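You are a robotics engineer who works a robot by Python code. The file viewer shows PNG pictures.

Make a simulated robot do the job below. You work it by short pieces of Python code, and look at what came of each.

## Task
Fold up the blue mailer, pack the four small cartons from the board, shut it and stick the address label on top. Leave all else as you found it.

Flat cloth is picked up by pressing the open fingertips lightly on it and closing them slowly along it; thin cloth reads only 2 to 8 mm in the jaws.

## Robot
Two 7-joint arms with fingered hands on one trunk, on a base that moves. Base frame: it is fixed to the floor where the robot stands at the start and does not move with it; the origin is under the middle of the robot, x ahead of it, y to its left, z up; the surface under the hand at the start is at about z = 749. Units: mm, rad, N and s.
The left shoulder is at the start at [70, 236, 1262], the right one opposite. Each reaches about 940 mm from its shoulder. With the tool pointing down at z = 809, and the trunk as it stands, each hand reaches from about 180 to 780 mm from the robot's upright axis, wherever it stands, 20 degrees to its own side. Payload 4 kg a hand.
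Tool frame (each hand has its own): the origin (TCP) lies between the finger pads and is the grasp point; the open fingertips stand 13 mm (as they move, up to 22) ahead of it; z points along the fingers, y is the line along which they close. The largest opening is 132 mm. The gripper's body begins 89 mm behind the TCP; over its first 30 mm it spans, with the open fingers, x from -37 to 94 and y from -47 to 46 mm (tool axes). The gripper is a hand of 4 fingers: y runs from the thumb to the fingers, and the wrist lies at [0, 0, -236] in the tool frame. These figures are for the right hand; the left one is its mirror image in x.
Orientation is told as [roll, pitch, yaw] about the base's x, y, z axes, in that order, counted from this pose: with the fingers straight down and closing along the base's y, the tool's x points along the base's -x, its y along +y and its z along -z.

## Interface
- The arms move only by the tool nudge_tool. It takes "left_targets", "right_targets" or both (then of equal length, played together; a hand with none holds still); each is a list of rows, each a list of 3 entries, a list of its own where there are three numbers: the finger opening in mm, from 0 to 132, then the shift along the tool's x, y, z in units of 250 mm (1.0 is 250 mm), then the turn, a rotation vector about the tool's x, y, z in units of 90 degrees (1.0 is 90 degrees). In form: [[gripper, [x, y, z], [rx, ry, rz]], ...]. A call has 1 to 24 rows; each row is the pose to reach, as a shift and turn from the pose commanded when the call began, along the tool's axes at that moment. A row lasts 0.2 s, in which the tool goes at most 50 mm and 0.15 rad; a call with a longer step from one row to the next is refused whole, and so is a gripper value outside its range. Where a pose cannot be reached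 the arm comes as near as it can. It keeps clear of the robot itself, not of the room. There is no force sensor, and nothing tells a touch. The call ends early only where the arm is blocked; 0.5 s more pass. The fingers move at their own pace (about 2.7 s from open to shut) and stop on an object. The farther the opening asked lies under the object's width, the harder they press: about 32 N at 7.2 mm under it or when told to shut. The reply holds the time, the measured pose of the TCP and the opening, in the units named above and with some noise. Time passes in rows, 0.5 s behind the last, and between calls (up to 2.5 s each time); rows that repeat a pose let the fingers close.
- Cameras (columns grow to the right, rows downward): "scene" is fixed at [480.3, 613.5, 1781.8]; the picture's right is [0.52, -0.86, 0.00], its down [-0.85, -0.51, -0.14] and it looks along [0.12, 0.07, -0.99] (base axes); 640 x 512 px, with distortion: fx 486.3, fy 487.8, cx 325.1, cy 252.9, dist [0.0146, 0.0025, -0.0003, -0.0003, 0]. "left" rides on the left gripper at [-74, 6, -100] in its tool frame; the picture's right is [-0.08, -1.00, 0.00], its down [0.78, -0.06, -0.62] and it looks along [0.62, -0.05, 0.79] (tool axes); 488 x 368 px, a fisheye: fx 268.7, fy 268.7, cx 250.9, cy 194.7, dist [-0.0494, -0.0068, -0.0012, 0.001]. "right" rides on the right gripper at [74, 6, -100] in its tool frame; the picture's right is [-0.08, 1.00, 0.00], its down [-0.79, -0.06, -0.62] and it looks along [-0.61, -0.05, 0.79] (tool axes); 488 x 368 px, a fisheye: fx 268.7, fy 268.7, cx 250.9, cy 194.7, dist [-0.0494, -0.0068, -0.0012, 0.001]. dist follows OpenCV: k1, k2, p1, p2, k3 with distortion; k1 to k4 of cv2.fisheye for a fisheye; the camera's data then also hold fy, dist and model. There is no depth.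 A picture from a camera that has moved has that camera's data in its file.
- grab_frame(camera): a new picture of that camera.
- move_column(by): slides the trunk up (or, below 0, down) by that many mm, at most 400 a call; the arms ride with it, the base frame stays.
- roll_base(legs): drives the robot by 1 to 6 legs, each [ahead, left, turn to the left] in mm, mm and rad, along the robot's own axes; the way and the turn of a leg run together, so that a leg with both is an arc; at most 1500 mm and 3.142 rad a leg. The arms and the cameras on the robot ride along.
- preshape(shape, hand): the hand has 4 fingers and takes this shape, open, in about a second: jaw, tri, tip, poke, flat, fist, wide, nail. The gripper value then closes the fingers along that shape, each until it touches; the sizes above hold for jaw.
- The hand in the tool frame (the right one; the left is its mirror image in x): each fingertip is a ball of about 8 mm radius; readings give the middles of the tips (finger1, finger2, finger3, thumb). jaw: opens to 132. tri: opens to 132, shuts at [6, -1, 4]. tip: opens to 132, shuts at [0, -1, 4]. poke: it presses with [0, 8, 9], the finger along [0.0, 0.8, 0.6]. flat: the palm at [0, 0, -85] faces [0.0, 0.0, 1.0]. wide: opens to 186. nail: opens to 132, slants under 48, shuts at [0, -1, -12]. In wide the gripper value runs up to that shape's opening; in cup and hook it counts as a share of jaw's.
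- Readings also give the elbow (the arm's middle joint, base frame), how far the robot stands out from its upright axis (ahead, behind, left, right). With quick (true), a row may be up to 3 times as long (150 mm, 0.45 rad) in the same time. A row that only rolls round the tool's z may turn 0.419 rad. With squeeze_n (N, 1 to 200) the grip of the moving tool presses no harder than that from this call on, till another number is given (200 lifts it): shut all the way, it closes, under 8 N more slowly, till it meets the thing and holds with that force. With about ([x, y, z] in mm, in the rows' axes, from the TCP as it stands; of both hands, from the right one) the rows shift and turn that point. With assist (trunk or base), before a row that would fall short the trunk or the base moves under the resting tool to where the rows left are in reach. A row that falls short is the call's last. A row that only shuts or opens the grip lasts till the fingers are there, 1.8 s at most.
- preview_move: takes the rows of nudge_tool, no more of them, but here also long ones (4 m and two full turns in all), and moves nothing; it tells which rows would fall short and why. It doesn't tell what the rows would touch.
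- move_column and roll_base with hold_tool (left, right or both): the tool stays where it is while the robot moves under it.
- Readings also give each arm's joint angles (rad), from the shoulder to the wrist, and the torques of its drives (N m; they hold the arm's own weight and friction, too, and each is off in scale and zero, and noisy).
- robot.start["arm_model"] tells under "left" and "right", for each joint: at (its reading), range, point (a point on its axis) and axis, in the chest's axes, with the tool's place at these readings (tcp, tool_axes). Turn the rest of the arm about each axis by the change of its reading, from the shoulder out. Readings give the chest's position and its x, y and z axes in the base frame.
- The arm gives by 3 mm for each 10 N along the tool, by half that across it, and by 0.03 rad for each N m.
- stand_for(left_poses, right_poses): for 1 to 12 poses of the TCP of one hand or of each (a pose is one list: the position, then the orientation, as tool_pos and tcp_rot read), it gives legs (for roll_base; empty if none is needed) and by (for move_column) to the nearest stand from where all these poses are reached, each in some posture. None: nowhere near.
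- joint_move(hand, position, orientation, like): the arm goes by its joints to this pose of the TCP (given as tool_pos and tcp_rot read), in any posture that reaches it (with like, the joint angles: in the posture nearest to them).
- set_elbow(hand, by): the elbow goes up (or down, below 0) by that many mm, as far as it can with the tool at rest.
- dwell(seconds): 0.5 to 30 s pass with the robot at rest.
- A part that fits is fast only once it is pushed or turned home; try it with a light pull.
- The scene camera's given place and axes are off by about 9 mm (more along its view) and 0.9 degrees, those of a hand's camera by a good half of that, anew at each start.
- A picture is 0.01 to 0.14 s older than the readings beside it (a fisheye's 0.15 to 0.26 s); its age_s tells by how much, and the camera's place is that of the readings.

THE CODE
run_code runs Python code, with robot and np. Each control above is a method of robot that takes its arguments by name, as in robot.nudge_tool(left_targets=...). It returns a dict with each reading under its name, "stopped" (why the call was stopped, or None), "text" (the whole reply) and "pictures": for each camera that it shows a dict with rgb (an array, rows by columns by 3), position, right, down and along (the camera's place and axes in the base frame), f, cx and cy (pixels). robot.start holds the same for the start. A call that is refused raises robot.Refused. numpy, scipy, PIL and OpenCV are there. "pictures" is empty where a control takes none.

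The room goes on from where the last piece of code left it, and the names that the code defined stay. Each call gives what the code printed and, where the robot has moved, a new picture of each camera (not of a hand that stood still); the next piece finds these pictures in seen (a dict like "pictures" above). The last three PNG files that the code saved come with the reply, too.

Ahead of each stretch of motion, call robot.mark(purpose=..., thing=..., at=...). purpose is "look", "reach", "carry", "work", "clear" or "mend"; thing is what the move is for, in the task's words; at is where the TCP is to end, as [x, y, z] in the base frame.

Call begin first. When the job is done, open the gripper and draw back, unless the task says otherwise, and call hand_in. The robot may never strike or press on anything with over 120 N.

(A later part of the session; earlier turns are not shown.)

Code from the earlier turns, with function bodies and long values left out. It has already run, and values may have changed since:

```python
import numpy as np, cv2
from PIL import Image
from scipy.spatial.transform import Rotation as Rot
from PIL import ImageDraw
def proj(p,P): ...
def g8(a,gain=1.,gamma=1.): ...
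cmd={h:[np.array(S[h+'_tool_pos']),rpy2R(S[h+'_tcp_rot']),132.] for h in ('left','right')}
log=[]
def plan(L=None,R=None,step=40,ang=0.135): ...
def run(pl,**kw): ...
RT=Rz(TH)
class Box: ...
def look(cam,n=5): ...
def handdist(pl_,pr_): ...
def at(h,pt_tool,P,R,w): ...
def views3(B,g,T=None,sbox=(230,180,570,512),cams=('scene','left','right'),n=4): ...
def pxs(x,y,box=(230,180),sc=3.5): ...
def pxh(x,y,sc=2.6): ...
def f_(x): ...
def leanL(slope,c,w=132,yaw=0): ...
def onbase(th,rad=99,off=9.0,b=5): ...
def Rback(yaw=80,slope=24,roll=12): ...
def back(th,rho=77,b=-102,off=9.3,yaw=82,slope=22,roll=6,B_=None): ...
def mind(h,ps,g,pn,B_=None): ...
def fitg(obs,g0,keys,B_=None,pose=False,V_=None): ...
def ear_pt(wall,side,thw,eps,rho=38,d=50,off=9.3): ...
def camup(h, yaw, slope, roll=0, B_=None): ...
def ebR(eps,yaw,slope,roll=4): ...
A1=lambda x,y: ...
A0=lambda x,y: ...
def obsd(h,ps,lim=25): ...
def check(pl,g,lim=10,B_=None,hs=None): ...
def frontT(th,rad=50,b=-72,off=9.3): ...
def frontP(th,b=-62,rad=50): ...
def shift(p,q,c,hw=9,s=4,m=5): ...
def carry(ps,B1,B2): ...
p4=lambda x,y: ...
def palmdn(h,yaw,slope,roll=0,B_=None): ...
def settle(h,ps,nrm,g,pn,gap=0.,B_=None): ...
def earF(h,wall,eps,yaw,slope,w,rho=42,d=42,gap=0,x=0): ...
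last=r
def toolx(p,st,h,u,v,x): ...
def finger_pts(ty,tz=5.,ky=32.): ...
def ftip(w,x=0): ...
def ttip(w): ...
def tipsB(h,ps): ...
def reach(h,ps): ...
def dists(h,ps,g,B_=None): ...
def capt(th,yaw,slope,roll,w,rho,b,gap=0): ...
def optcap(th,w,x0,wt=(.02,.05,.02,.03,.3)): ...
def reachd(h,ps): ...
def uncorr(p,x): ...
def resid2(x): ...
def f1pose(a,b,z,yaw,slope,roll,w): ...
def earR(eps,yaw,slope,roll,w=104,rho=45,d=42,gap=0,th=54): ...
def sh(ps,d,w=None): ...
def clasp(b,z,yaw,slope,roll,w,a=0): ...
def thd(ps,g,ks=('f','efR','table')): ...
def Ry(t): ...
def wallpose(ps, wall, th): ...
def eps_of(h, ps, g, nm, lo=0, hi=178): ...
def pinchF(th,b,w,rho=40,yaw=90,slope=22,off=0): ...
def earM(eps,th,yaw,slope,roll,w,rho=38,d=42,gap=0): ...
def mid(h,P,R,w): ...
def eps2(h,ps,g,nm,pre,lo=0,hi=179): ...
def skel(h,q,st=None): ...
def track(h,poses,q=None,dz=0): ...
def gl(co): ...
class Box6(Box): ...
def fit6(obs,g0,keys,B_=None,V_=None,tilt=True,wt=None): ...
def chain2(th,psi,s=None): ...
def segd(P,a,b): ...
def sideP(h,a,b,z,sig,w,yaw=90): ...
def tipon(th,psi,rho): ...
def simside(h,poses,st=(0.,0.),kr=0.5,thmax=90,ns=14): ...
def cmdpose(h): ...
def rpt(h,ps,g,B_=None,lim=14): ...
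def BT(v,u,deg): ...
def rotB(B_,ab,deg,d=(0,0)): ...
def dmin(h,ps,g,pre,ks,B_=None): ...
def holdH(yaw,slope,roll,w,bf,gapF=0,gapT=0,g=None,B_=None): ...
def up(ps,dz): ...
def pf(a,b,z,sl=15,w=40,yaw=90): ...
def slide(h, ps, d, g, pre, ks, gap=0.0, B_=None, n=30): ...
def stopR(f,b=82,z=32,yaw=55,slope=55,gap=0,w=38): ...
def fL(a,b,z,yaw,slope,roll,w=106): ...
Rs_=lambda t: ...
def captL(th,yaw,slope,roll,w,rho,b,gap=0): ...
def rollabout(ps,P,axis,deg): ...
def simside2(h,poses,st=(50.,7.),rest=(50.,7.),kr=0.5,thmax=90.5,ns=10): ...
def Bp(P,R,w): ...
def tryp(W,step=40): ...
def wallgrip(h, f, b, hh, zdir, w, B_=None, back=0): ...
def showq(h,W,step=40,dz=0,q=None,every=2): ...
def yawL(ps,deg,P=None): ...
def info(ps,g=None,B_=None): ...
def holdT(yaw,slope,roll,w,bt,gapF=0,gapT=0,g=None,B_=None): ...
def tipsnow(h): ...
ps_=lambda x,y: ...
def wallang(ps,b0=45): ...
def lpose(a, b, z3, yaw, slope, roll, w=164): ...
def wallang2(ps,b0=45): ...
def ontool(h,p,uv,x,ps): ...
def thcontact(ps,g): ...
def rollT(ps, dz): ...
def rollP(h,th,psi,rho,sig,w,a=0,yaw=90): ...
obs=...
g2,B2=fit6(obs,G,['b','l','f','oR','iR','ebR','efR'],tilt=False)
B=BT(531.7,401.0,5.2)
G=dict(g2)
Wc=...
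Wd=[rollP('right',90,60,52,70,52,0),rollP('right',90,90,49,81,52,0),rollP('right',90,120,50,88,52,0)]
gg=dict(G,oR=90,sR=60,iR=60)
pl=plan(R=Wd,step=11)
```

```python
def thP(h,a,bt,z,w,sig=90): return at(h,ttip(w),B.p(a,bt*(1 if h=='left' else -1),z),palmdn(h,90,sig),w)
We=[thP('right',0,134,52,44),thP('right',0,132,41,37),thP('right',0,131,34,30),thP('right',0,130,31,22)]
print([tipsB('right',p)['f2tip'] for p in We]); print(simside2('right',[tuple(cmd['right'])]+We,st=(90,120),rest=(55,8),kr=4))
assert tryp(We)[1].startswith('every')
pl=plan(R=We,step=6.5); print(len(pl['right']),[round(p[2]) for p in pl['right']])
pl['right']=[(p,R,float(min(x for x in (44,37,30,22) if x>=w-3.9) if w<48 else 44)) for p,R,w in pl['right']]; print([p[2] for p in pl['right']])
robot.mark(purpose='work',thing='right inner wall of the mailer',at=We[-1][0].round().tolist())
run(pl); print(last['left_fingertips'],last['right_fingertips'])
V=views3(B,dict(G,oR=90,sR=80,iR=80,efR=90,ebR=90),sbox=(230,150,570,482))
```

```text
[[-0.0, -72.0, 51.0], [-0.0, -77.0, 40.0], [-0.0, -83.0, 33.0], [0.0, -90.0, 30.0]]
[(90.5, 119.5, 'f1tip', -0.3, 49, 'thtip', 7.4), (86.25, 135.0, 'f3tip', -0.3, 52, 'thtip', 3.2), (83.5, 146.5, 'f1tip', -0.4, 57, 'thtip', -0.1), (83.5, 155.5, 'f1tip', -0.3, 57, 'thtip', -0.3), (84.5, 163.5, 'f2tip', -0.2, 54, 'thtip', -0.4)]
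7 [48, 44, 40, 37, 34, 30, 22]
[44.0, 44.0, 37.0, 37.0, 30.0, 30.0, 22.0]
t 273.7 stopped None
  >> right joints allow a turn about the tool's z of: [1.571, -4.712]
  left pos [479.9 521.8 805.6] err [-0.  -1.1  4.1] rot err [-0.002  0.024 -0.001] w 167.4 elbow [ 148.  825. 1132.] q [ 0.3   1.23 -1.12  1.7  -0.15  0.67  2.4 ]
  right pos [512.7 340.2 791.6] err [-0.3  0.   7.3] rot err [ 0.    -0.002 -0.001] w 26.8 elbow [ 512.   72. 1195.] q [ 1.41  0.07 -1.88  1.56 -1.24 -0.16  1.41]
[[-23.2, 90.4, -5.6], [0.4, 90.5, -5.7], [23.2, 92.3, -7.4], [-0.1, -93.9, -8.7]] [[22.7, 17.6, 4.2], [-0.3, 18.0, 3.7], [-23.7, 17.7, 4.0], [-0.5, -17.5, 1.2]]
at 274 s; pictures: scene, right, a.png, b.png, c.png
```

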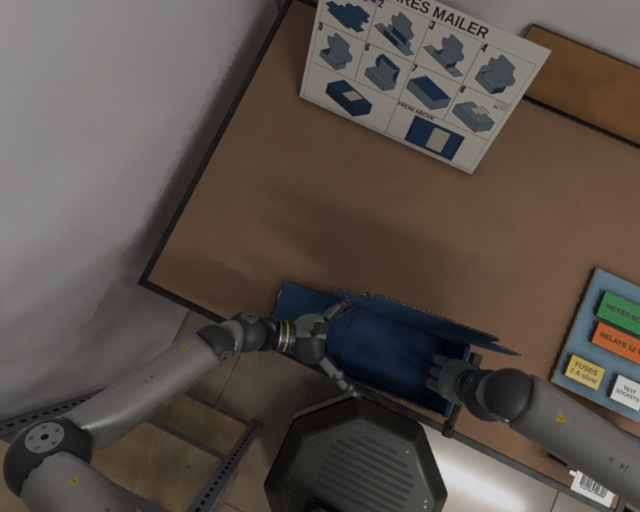

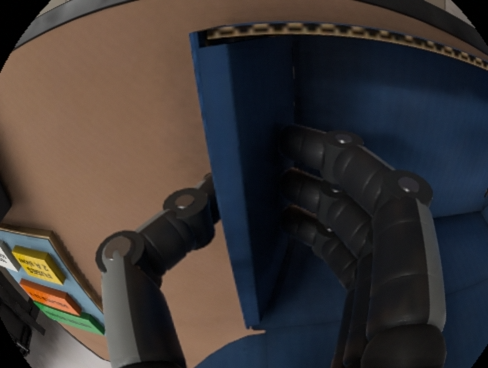

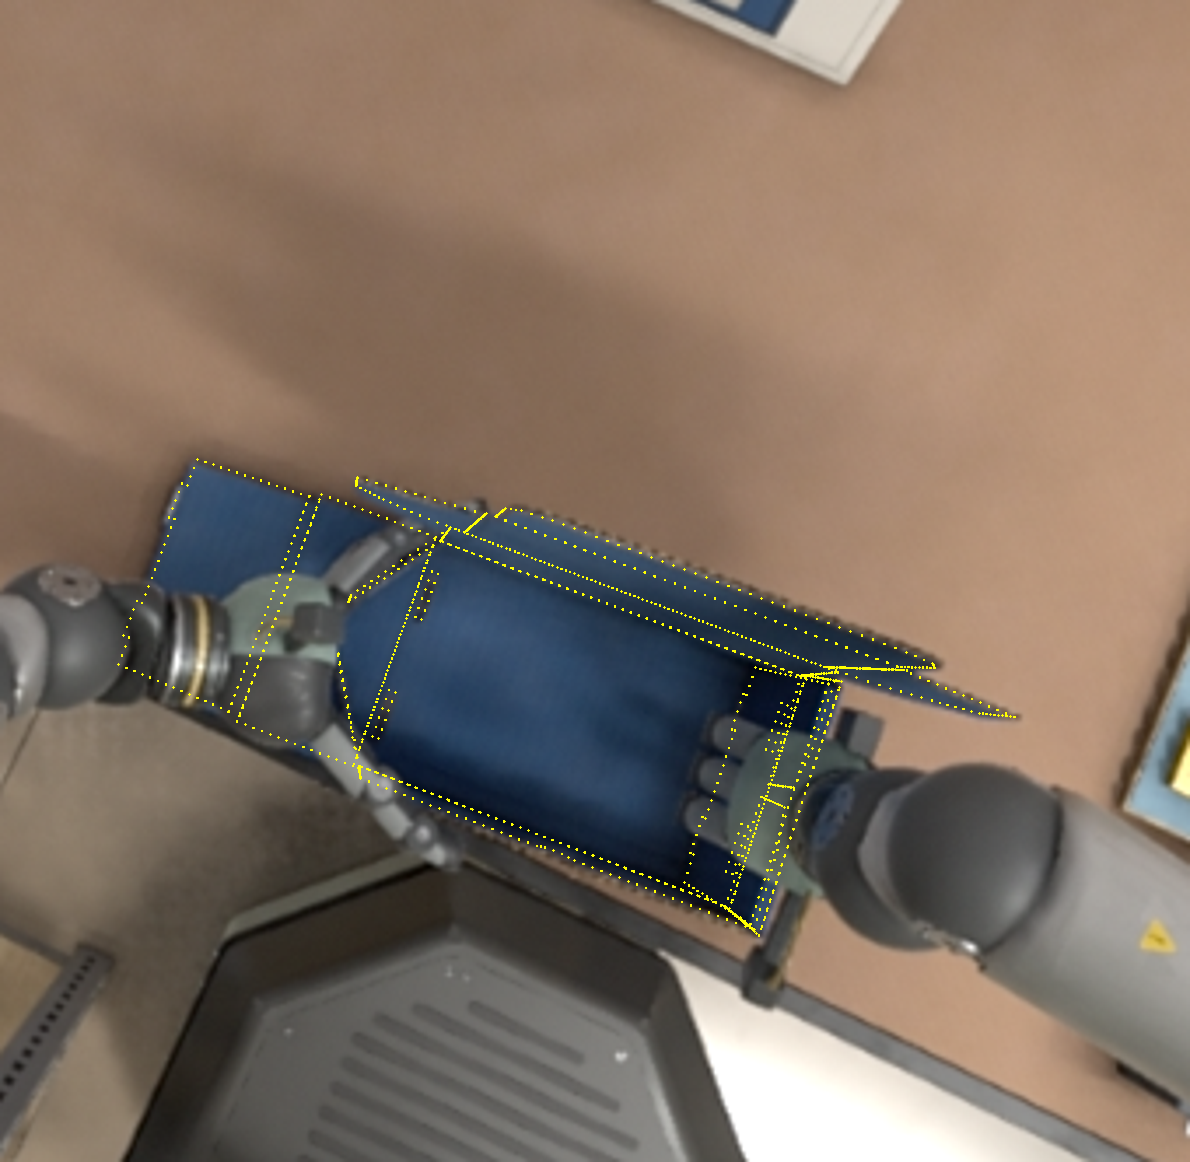

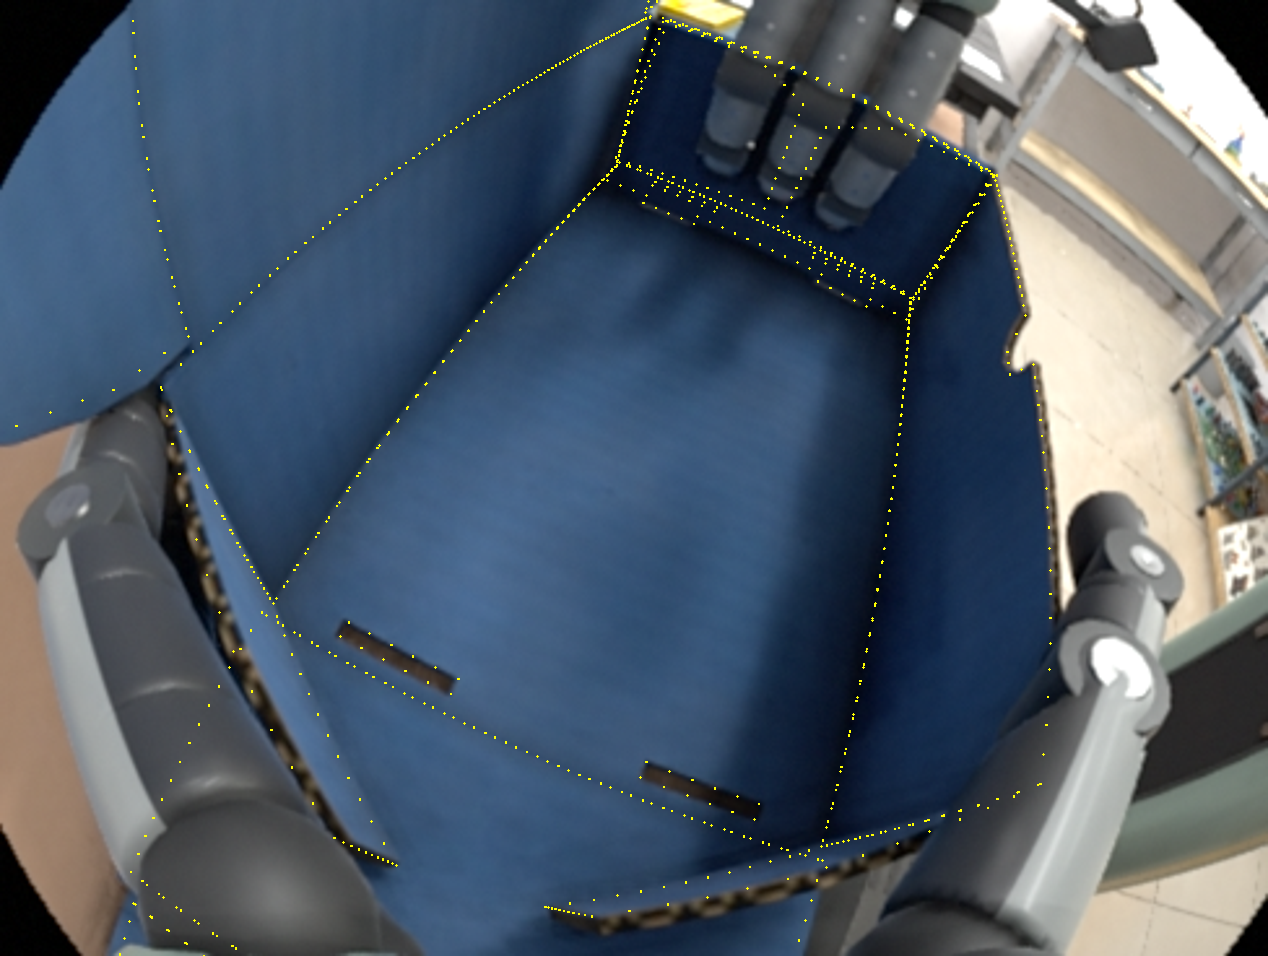

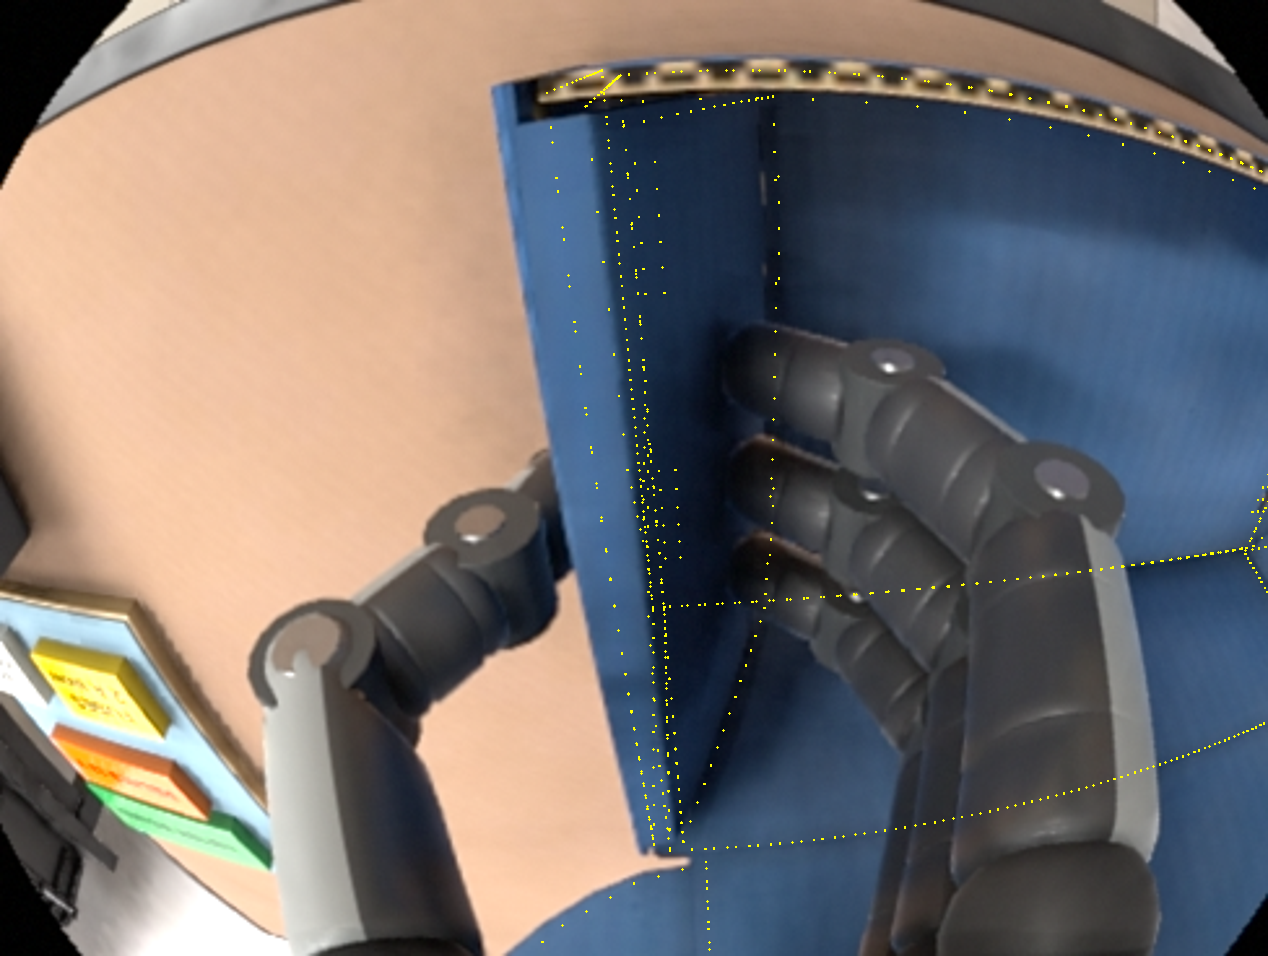

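```python
c0=tuple(cmd['right']); print(B.inv(c0[0]).round(1))
rows=[sh(c0,(0,0,7.5),22),sh(c0,(0,-1.5,8),0),sh(c0,(0,-3,8),0),sh(c0,(0,-4.5,8),0),sh(c0,(0,-5.5,8),0)]+[sh(c0,(0,-5.5,8),0)]*3
robot.mark(purpose='work',thing='right inner wall of the mailer',at=rows[-1][0].round().tolist())
r=run({'right':rows}); print(r['text'][:1500]); print(tipsnow('right').round(1))
V=views3(B,dict(G,oR=90,sR=90,iR=90,efR=90,ebR=90),sbox=(230,150,570,482))
```

```text
[   0. -109.   35.]
t 275.6 stopped None
  >> right joints allow a turn about the tool's z of: [1.571, -4.712]
  left pos [480.  522.1 805.9] err [ 0.1 -0.8  4.4] rot err [-0.003  0.024  0.   ] w 167.5 elbow [ 148.  826. 1132.] q [ 0.3   1.24 -1.12  1.7  -0.15  0.66  2.4 ]
  right pos [514.6 332.9 791.6] err [ 0.6 -1.8 -0.7] rot err [-0.001 -0.    -0.001] w 15.3 elbow [ 513.   66. 1197.] q [ 1.42  0.09 -1.88  1.58 -1.25 -0.16  1.41]
time_s: 275.6
left_tool_pos: [480.0, 522.1, 805.9]
left_tcp_rot: [-0.533, -1.186, -0.578]
left_width: 167.5
left_shape: wide
left_fingertips: [[-23.2, 90.4, -5.6], [0.4, 90.5, -5.7], [23.2, 92.3, -7.4], [-0.1, -93.9, -8.7]]
left_joint angles: [0.302, 1.236, -1.122, 1.703, -0.15, 0.665, 2.4]
left_joint torques: [6.64, 8.83, 4.11, 2.12, 0.28, -0.96, -0.77]
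left_elbow: [147.8, 826.5, 1131.8]
right_tool_pos: [514.6, 332.9, 791.6]
right_tcp_rot: [-0.001, 0.0, 0.18]
right_width: 15.3
right_shape: wide
right_fingertips: [[22.7, 9.5, 3.1], [-0.1, 10.3, 3.2], [-22.6, 11.3, 3.1], [-0.2, -10.6, 0.8]]
right_joint angles: [1.415, 0.091, -1.88, 1.576, -1.248, -0.159, 1.407]
right_joint torques: [18.0, -3.8, 8.77, 2.97, 1.79, 0.36, 0.32]
right_elbow: [513.1, 66.3, 1196.9]
right joints allow a turn about the tool's z of: [1.571, -4.712]
trunk travel left (down, up): [-743.0, 197.0]
robot x, y, heading: [74.9, 265.4, 0.103]
stands out: [528.0, 288.0, 628.0, 304.0]
chest position: [79.7, 264.0, 1262.5]
chest axes: [[0.995, 0.1, -0.0024], [-0.1, 0.995, -0.0009], [0.0023, 0.0012, 1.0]]
[[ 23.4  10.7   3.3]
 [  0.1  10.4   3.3]
 [-22.5  11.4   3.3]
 [  0.7  -9.8   1.3]]
at 276 s; pictures: scene, right, a.png, b.png, c.png
```

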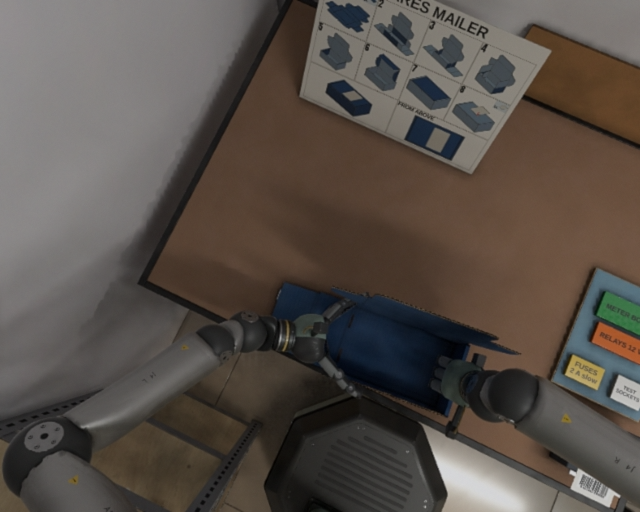

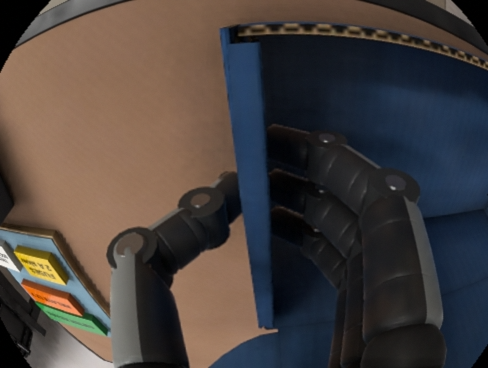

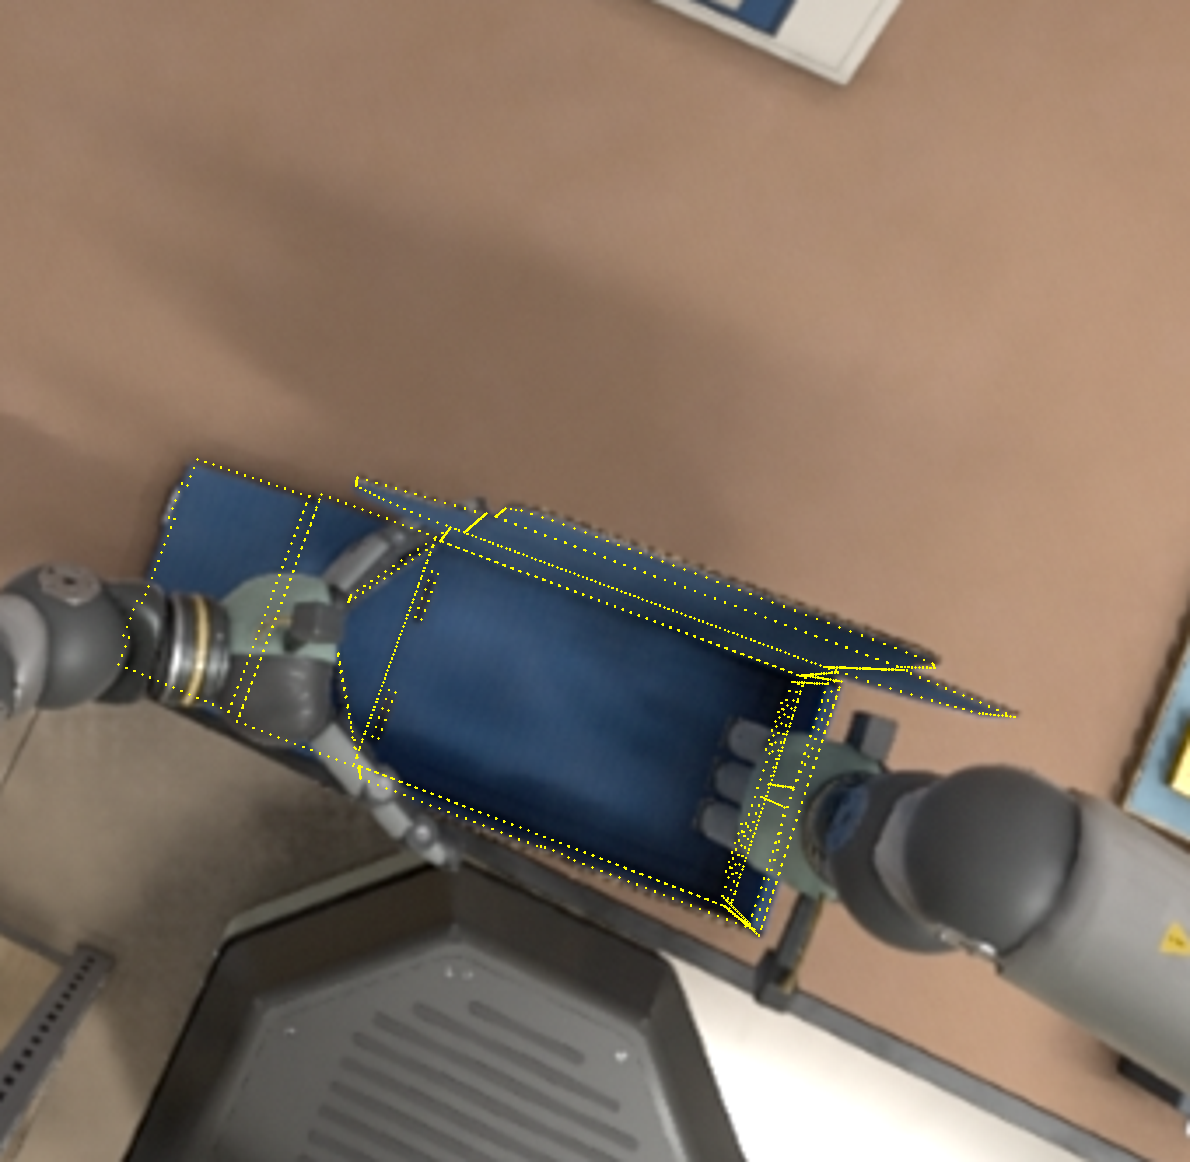

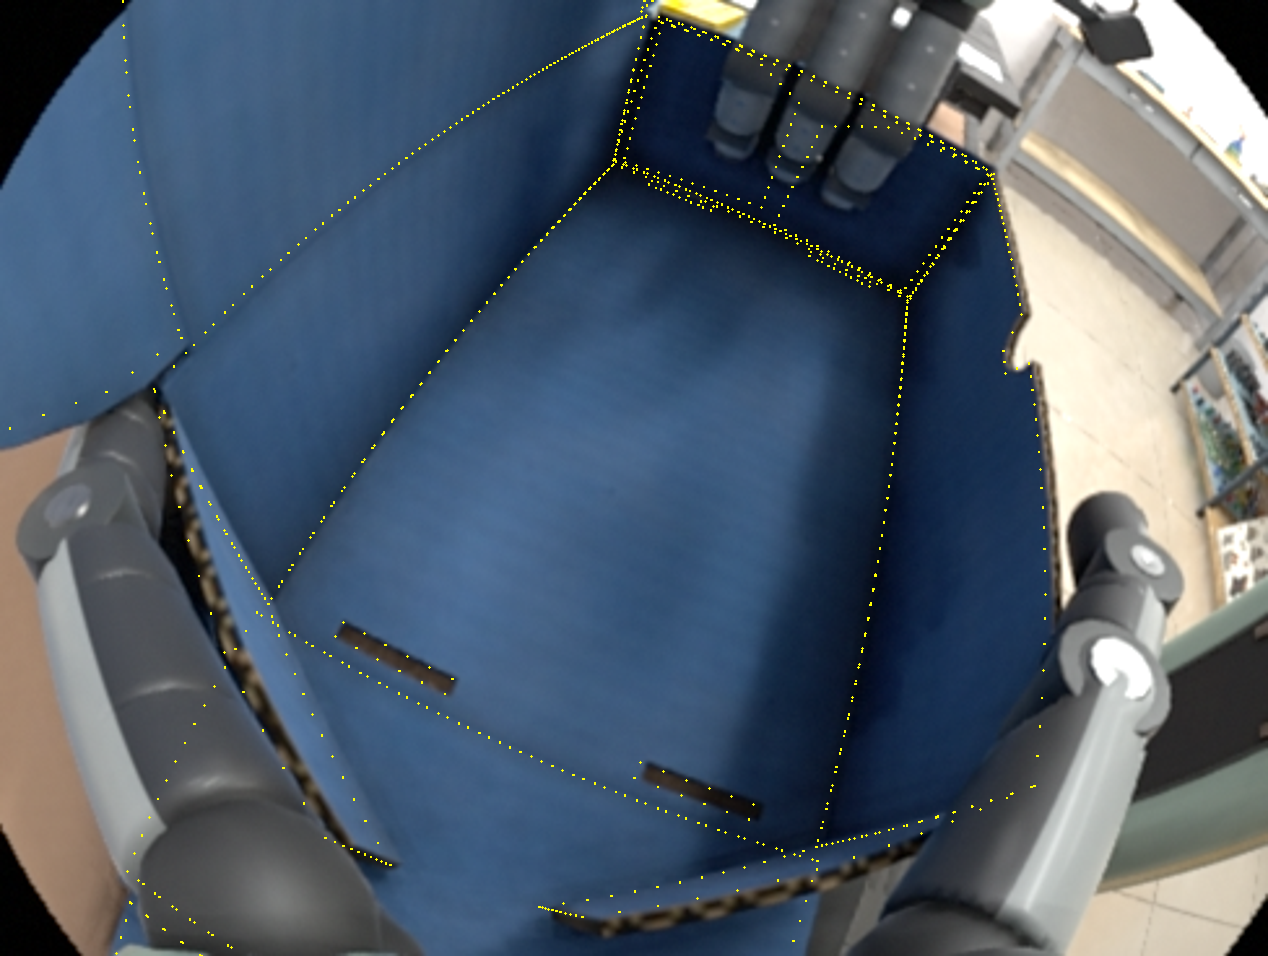

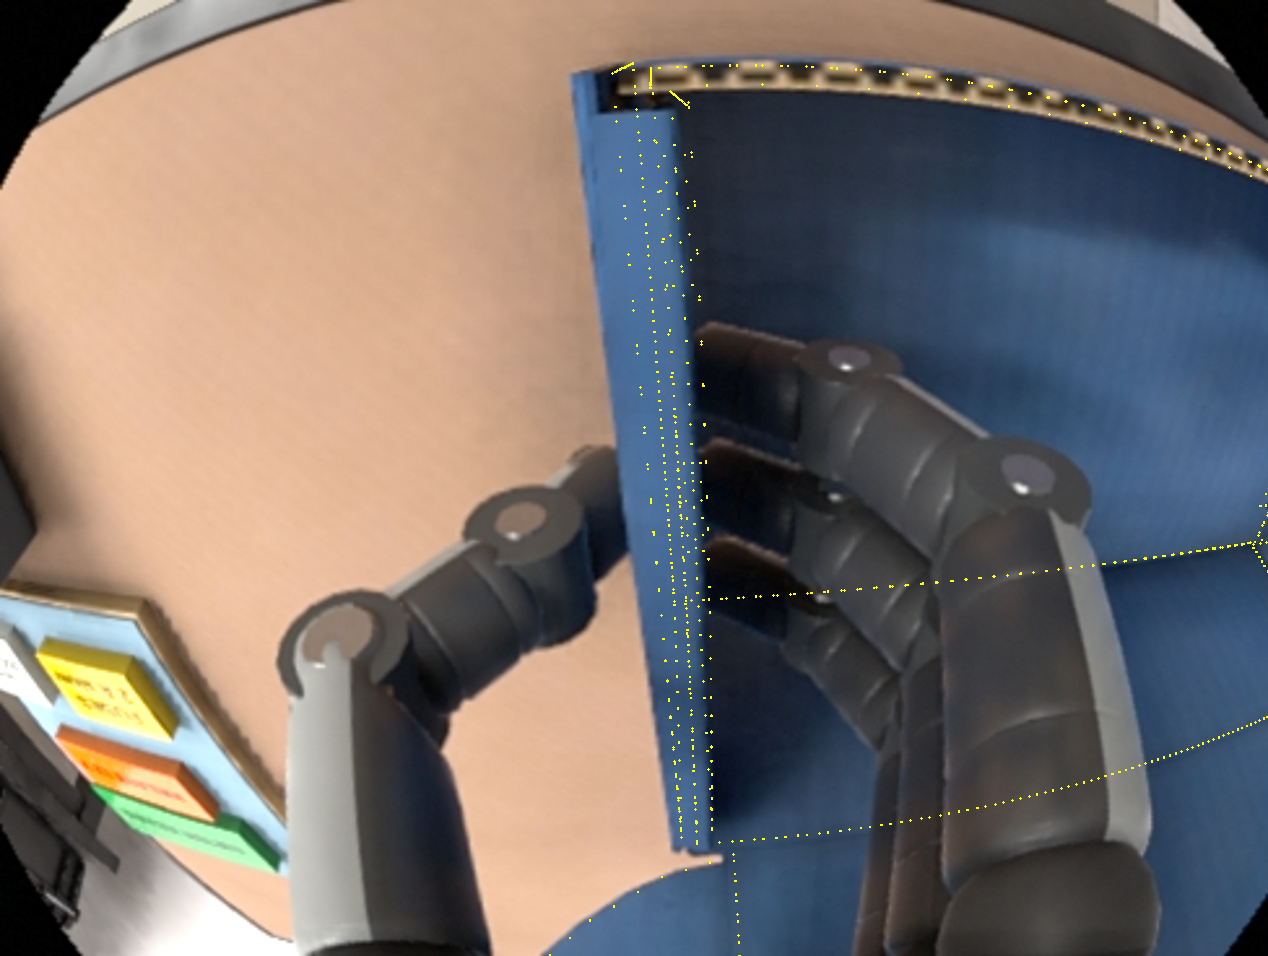

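```python
def zoom(p,box,name,sc=8,gain=3.5,gamma=0.7):
    I=Image.fromarray(g8(p['rgb'].astype(float),gain,gamma)).crop(box); I.resize((I.width*sc,I.height*sc),Image.BICUBIC).save(name)
pl_=look('left',12); zoom(pl_,(225,0,395,135),'a.png',7,4)
pr_=look('right',8); zoom(pr_,(205,10,305,80),'b.png',11,2.2); zoom(pr_,(235,285,315,345),'c.png',12,2.2)
print([l for r_ in log[-3:] for l in r_['text'].split('\n') if 'click' in l.lower() or 'sound' in l.lower() or 'hear' in l.lower()]); print(list(last.keys()))
```

```text
[]
['stopped', 'text', 'time_s', 'left_tool_pos', 'left_tcp_rot', 'left_width', 'left_shape', 'left_fingertips', 'left_joint angles', 'left_joint torques', 'left_elbow', 'right_tool_pos', 'right_tcp_rot', 'right_width', 'right_shape', 'right_fingertips', 'right_joint angles', 'right_joint torques', 'right_elbow', "right joints allow a turn about the tool's z of", 'trunk travel left (down, up)', 'robot x, y, heading', 'stands out', 'chest position', 'chest axes', 'pictures']
at 276 s; pictures: a.png, b.png, c.png
```

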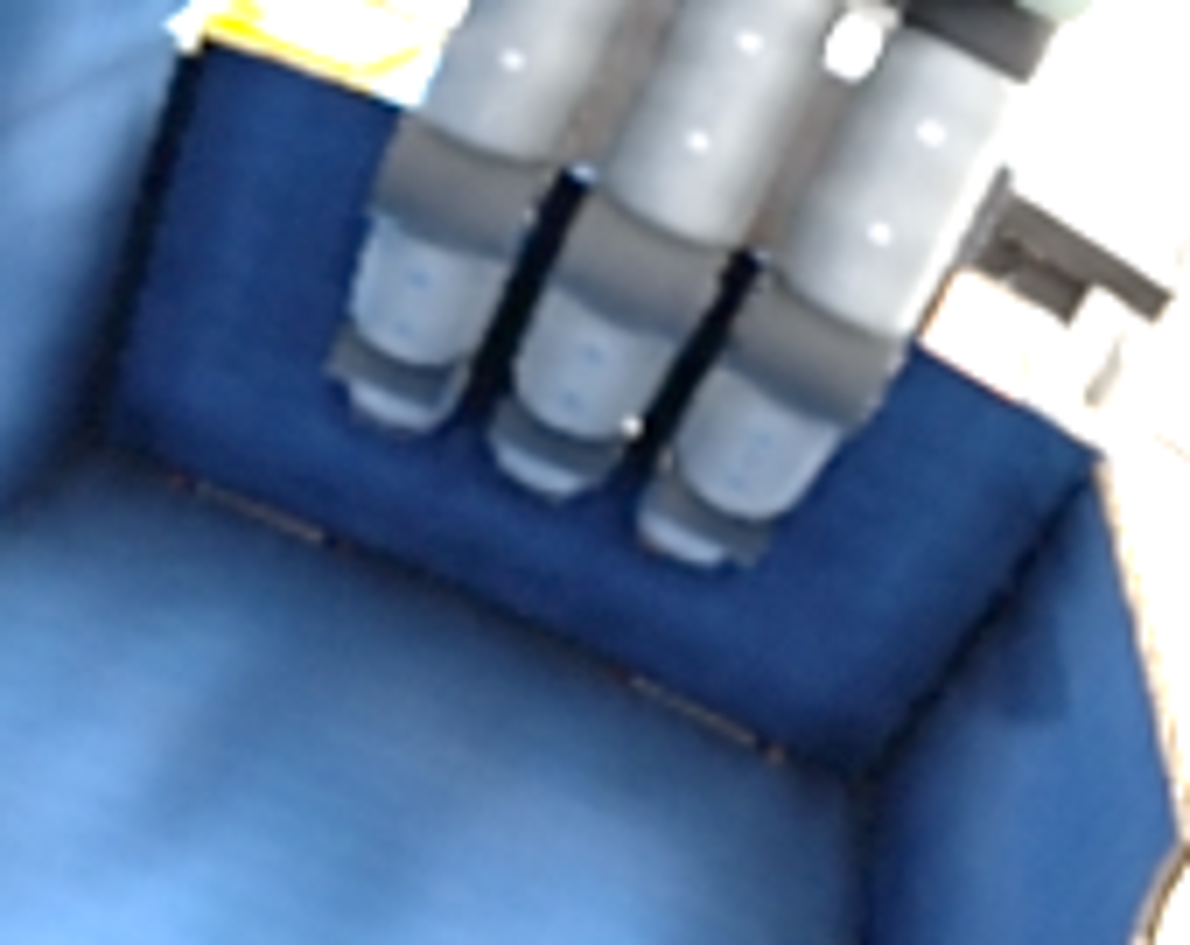

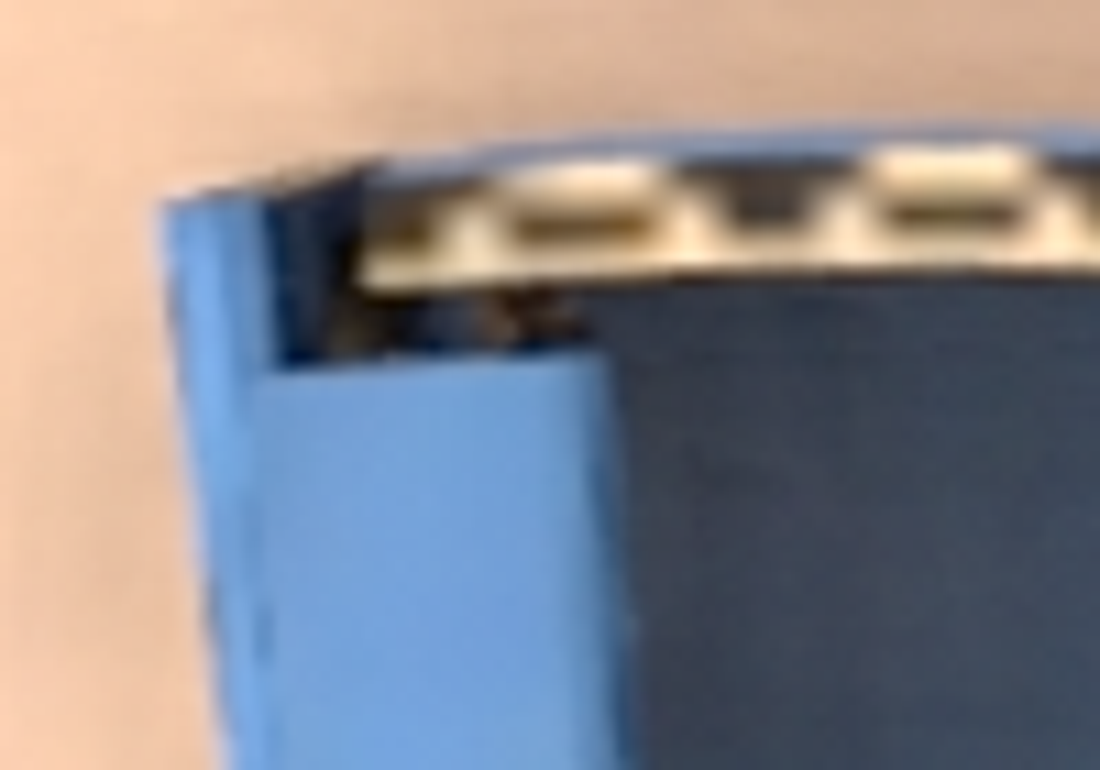

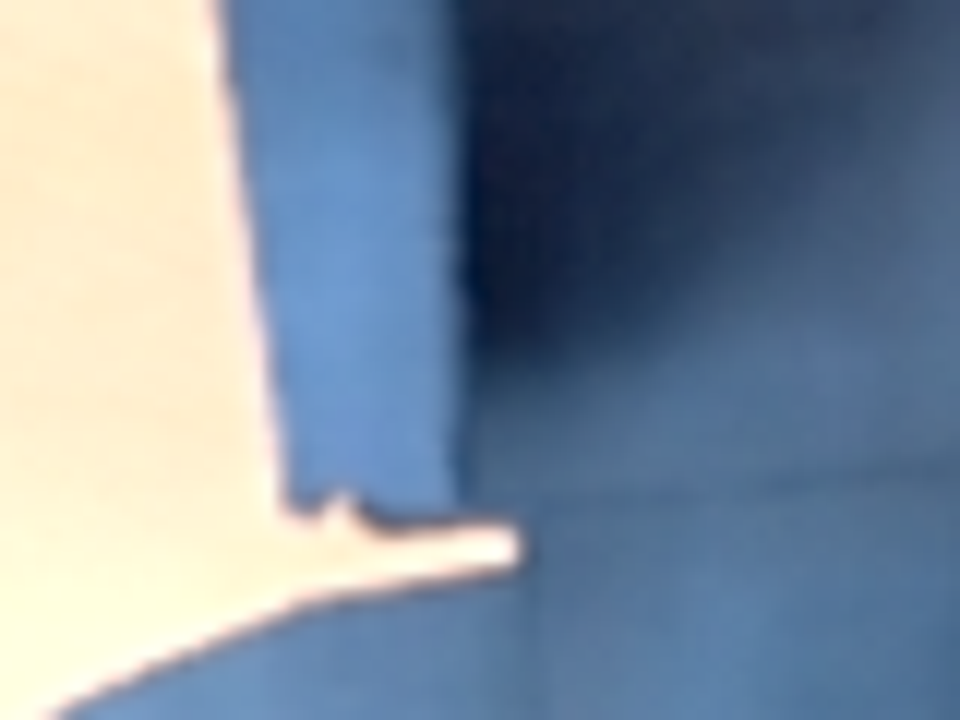

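```python
c1=tuple(cmd['right'])
rows=[up(c1,-4),up(c1,-8),up(c1,-12),up(c1,-12)]
robot.mark(purpose='work',thing='right inner wall of the mailer',at=rows[-1][0].round().tolist())
r=run({'right':rows}); print(last['right_fingertips'],[k for k in r if k not in log[-2]])
pl_=look('left',12); zoom(pl_,(225,0,395,135),'a.png',7,4)
pr_=look('right',8); zoom(pr_,(205,10,305,80),'b.png',11,2.2)
```

```text
t 276.5 stopped None
  >> right joints allow a turn about the tool's z of: [1.745, -4.712]
  left pos [479.6 521.9 806. ] err [-0.3 -1.   4.5] rot err [-0.001  0.024  0.001] w 167.4 elbow [ 146.  824. 1132.] q [ 0.3   1.23 -1.12  1.7  -0.15  0.67  2.4 ]
  right pos [514.3 333.5 788.9] err [ 0.3 -1.2  8.6] rot err [ 0.002 -0.002 -0.001] w 14.8 elbow [ 510.   68. 1196.] q [ 1.41  0.09 -1.88  1.56 -1.24 -0.16  1.4 ]
[[22.7, 9.5, 3.1], [-0.1, 10.3, 3.2], [-22.6, 11.3, 3.1], [0.2, -10.7, 1.0]] []
at 277 s; pictures: scene, a.png, b.png
```

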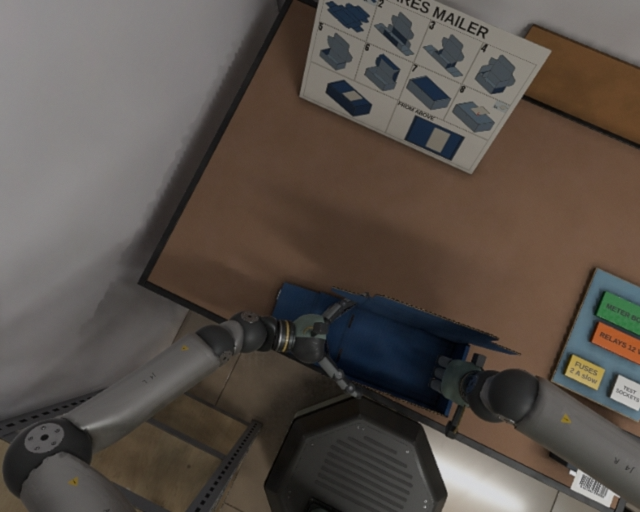

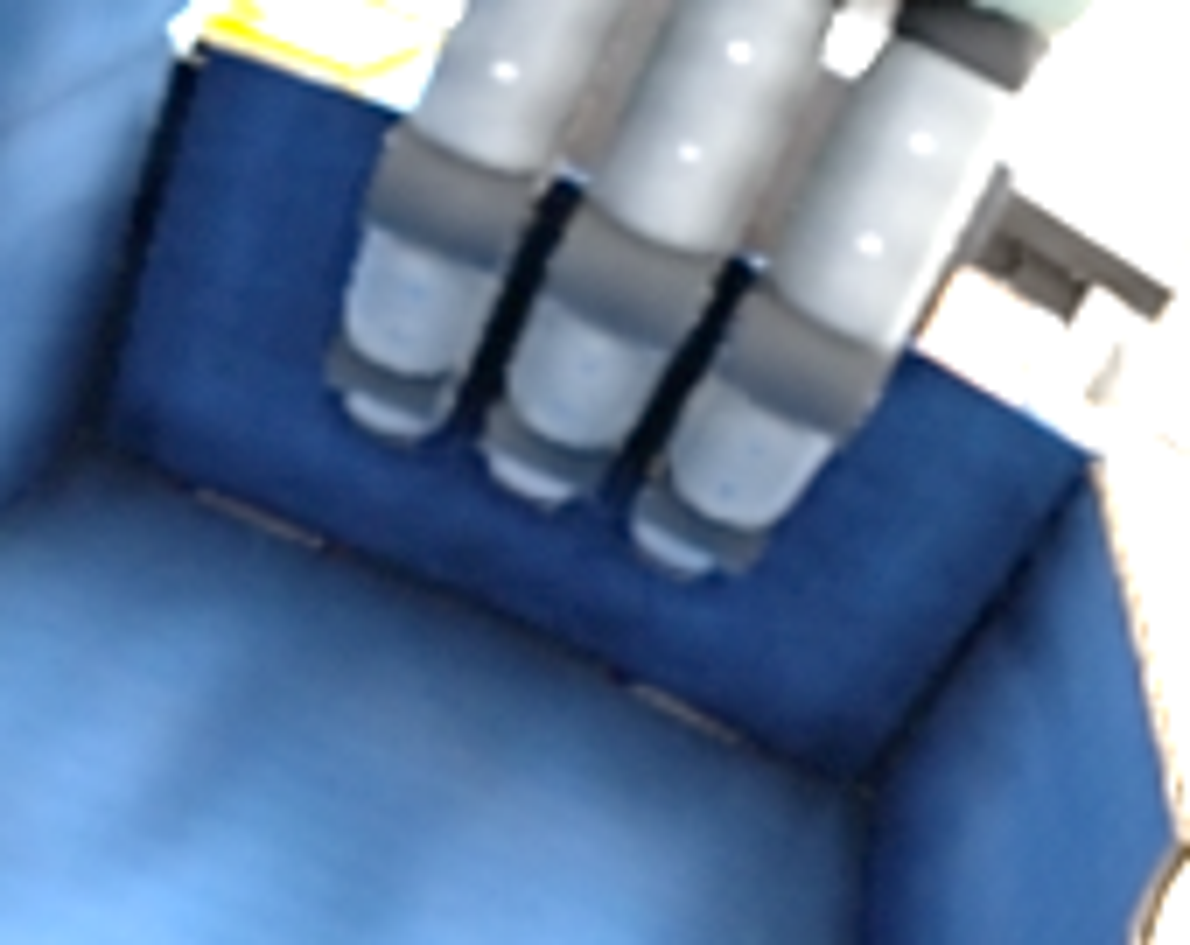

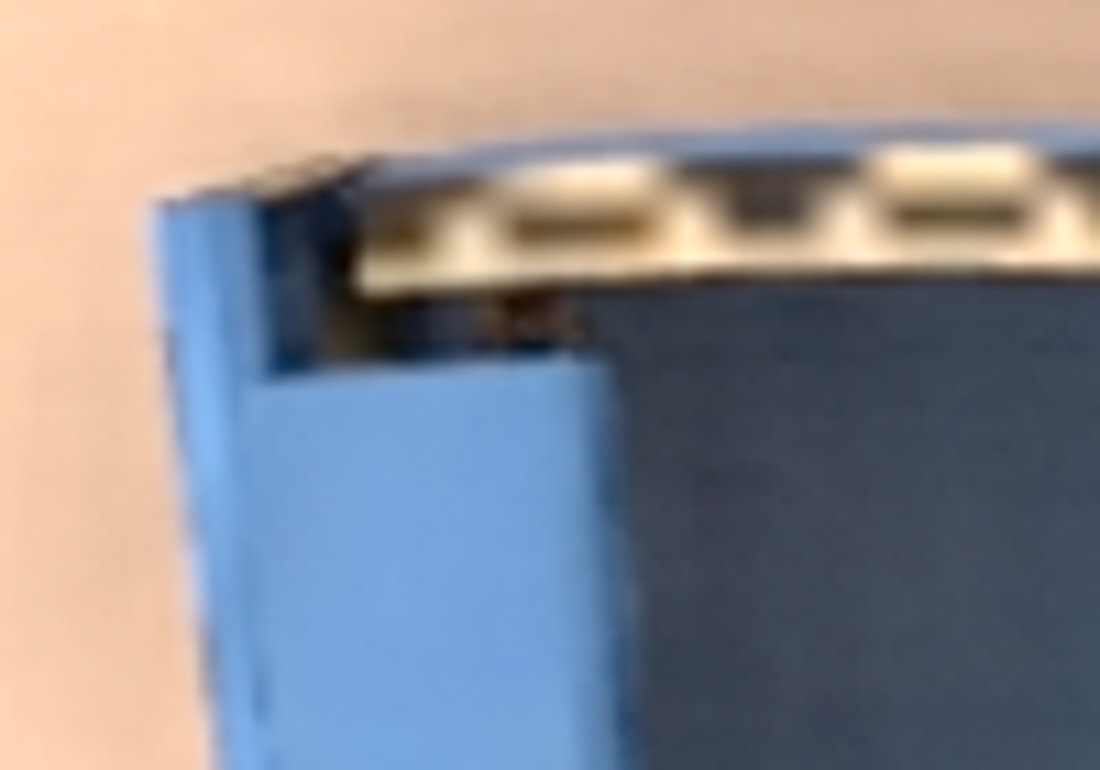

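```python
def zov(p,box,name,pts,sc=12,gain=2.2):
    I=Image.fromarray(g8(p['rgb'].astype(float),gain,0.7)).crop(box); I=I.resize((I.width*sc,I.height*sc),Image.BICUBIC); D=ImageDraw.Draw(I)
    for P,col in pts:
        for u,v in proj(p,B.o+np.atleast_2d(P)@B.R.T): x,y=(u-box[0]+.5)*sc,(v-box[1]+.5)*sc; D.ellipse([x-2,y-2,x+2,y+2],fill=col)
    I.save(name)
ln=lambda p,q,n=12:np.linspace(p,q,n)
pts=[(ln((72.5,-119.55,76),(72.5,-117,76),4),'red'),(ln((69,-117,77),(69,-110.5,77),6),'yellow'),(ln((69,-117,77),(69,-111,79.7),6),'lime'),(ln((69,-119.55,76),(0,-119.55,76),30),'red'),(ln((69,-110.05,76),(0,-110.05,76),30),'yellow')]
zov(pr_,(240,290,300,345),'b.png',pts,18)
pts=[(ln((-69,-111.4,77),(69,-111.4,77),30),'yellow'),(ln((-69,-111.4,79.7),(69,-111.4,79.7),30),'lime'),(ln((-66,-109.4,2.7),(66,-109.4,2.7),30),'red'),(ln((-71.1,-114.8,75.85),(-71.1,-20,75.85),12),'red'),(ln((75.5,-114.8,75.5),(75.5,-20,75.5),12),'red')]
zov(pl_,(225,0,395,135),'a.png',pts,7,4)
```

```text
at 277 s; pictures: b.png, a.png
```

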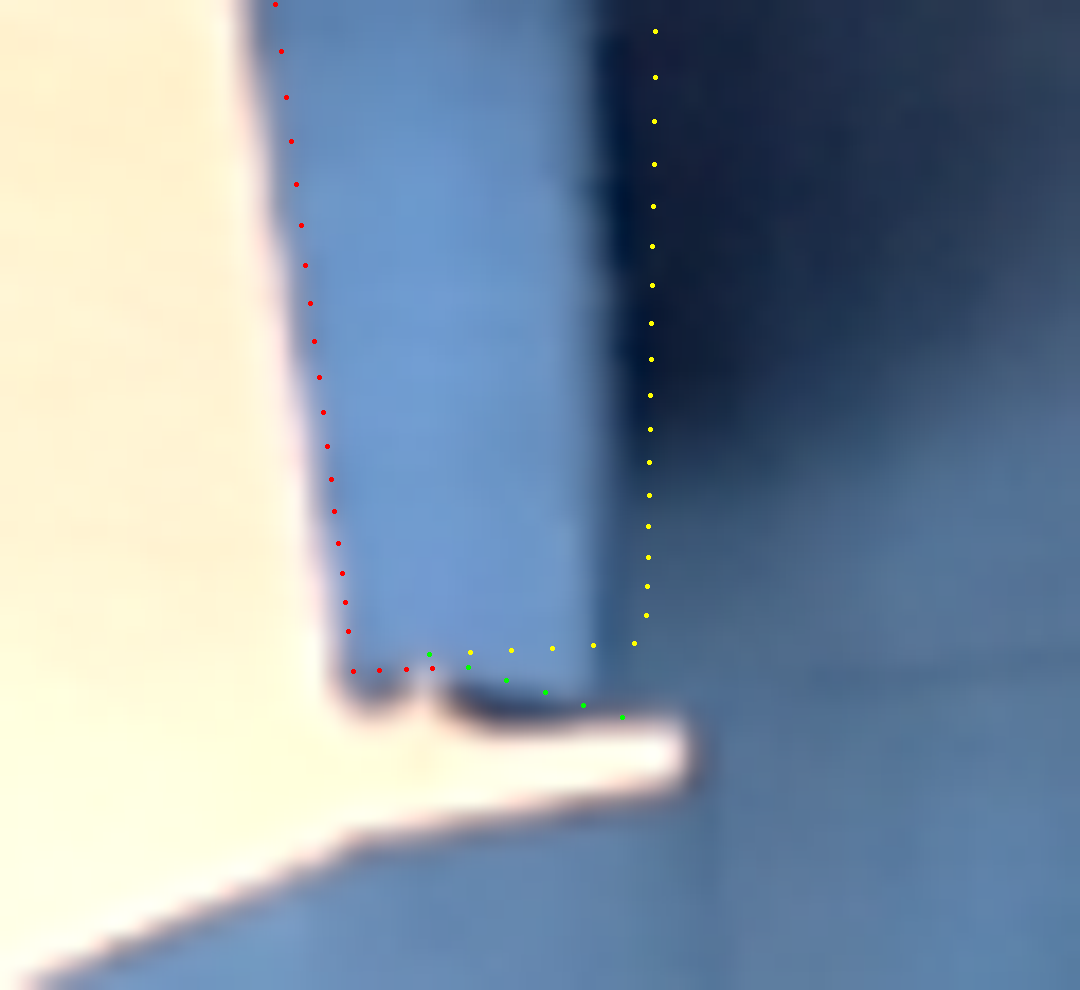

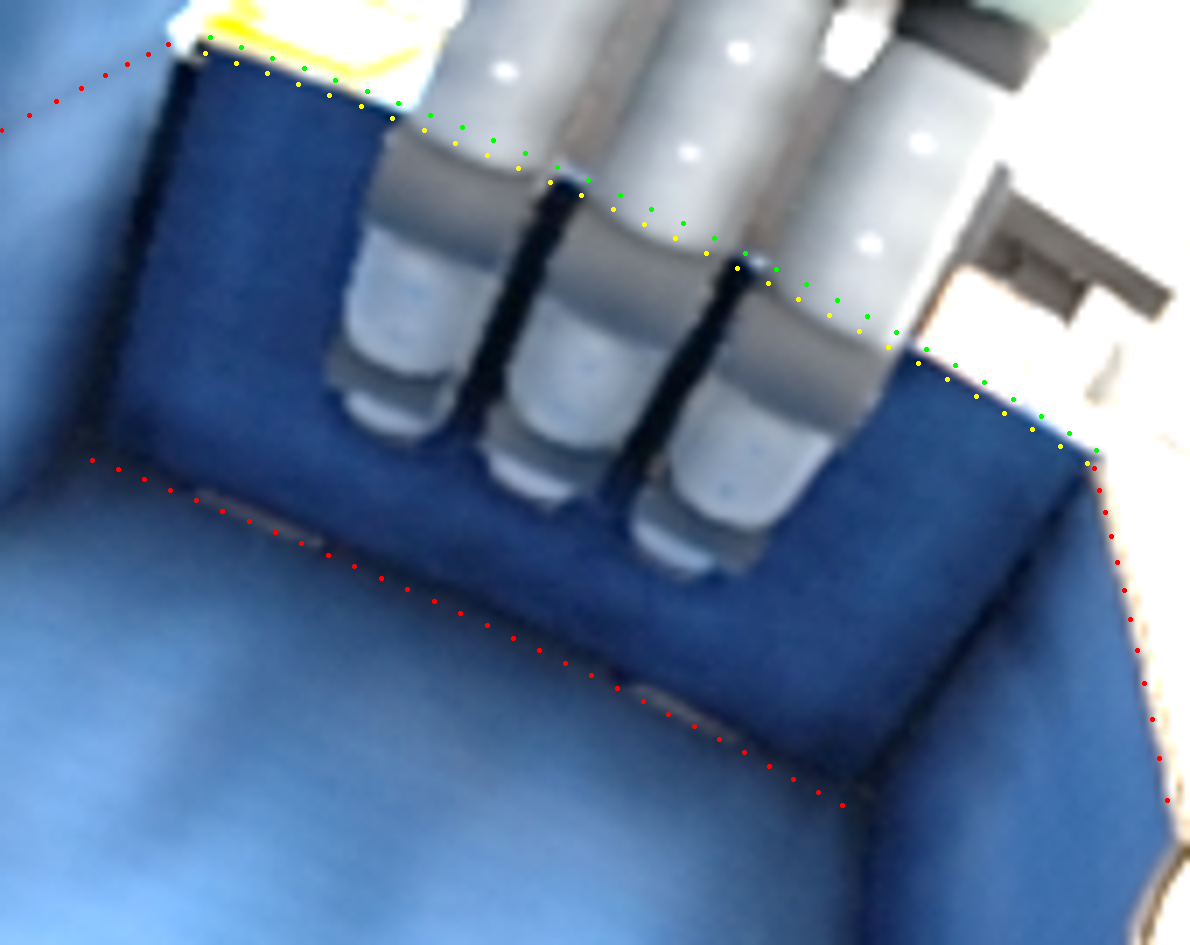

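```python
c2=tuple(cmd['right'])
rows=[c2,c2,up(c2,-1.5),up(c2,-3)]
r=run({'right':rows},squeeze_n=10); print(last['right_fingertips'],last['left_fingertips'])
def tabs(n=8):
    global pl_,pr_
    pl_=look('left',12); pr_=look('right',n)
    pts=[(ln((72.5,-119.55,76),(72.5,-117,76),4),'red'),(ln((69,-117,77),(69,-110.5,77),6),'yellow'),(ln((69,-117,77),(69,-111,79.7),6),'lime')]
    c=proj(pr_,B.p(69,-114,77))[0].round().astype(int); zov(pr_,(c[0]-30,c[1]-30,c[0]+30,c[1]+20),'b.png',pts,18)
    zoom(pl_,(225,0,395,135),'a.png',7,4)
tabs()
```

```text
t 277.8 stopped None
  >> right joints allow a turn about the tool's z of: [1.745, -4.712]
  left pos [479.8 522.  805.9] err [-0.1 -0.9  4.4] rot err [-0.002  0.025 -0.002] w 167.4 elbow [ 148.  825. 1132.] q [ 0.3   1.23 -1.12  1.7  -0.15  0.66  2.4 ]
  right pos [514.3 333.  780.5] err [ 0.3 -1.7  3.2] rot err [ 0.    -0.002 -0.001] w 14.2 elbow [ 512.   69. 1191.] q [ 1.4   0.08 -1.89  1.55 -1.23 -0.17  1.39]
[[22.7, 10.7, 3.8], [0.1, 10.5, 3.3], [-22.6, 11.3, 3.1], [-0.5, -11.6, 0.9]] [[-23.2, 90.4, -5.6], [-0.2, 92.0, -6.2], [23.2, 92.3, -7.4], [-0.1, -93.9, -8.7]]
at 278 s; pictures: scene, right, b.png, a.png
```

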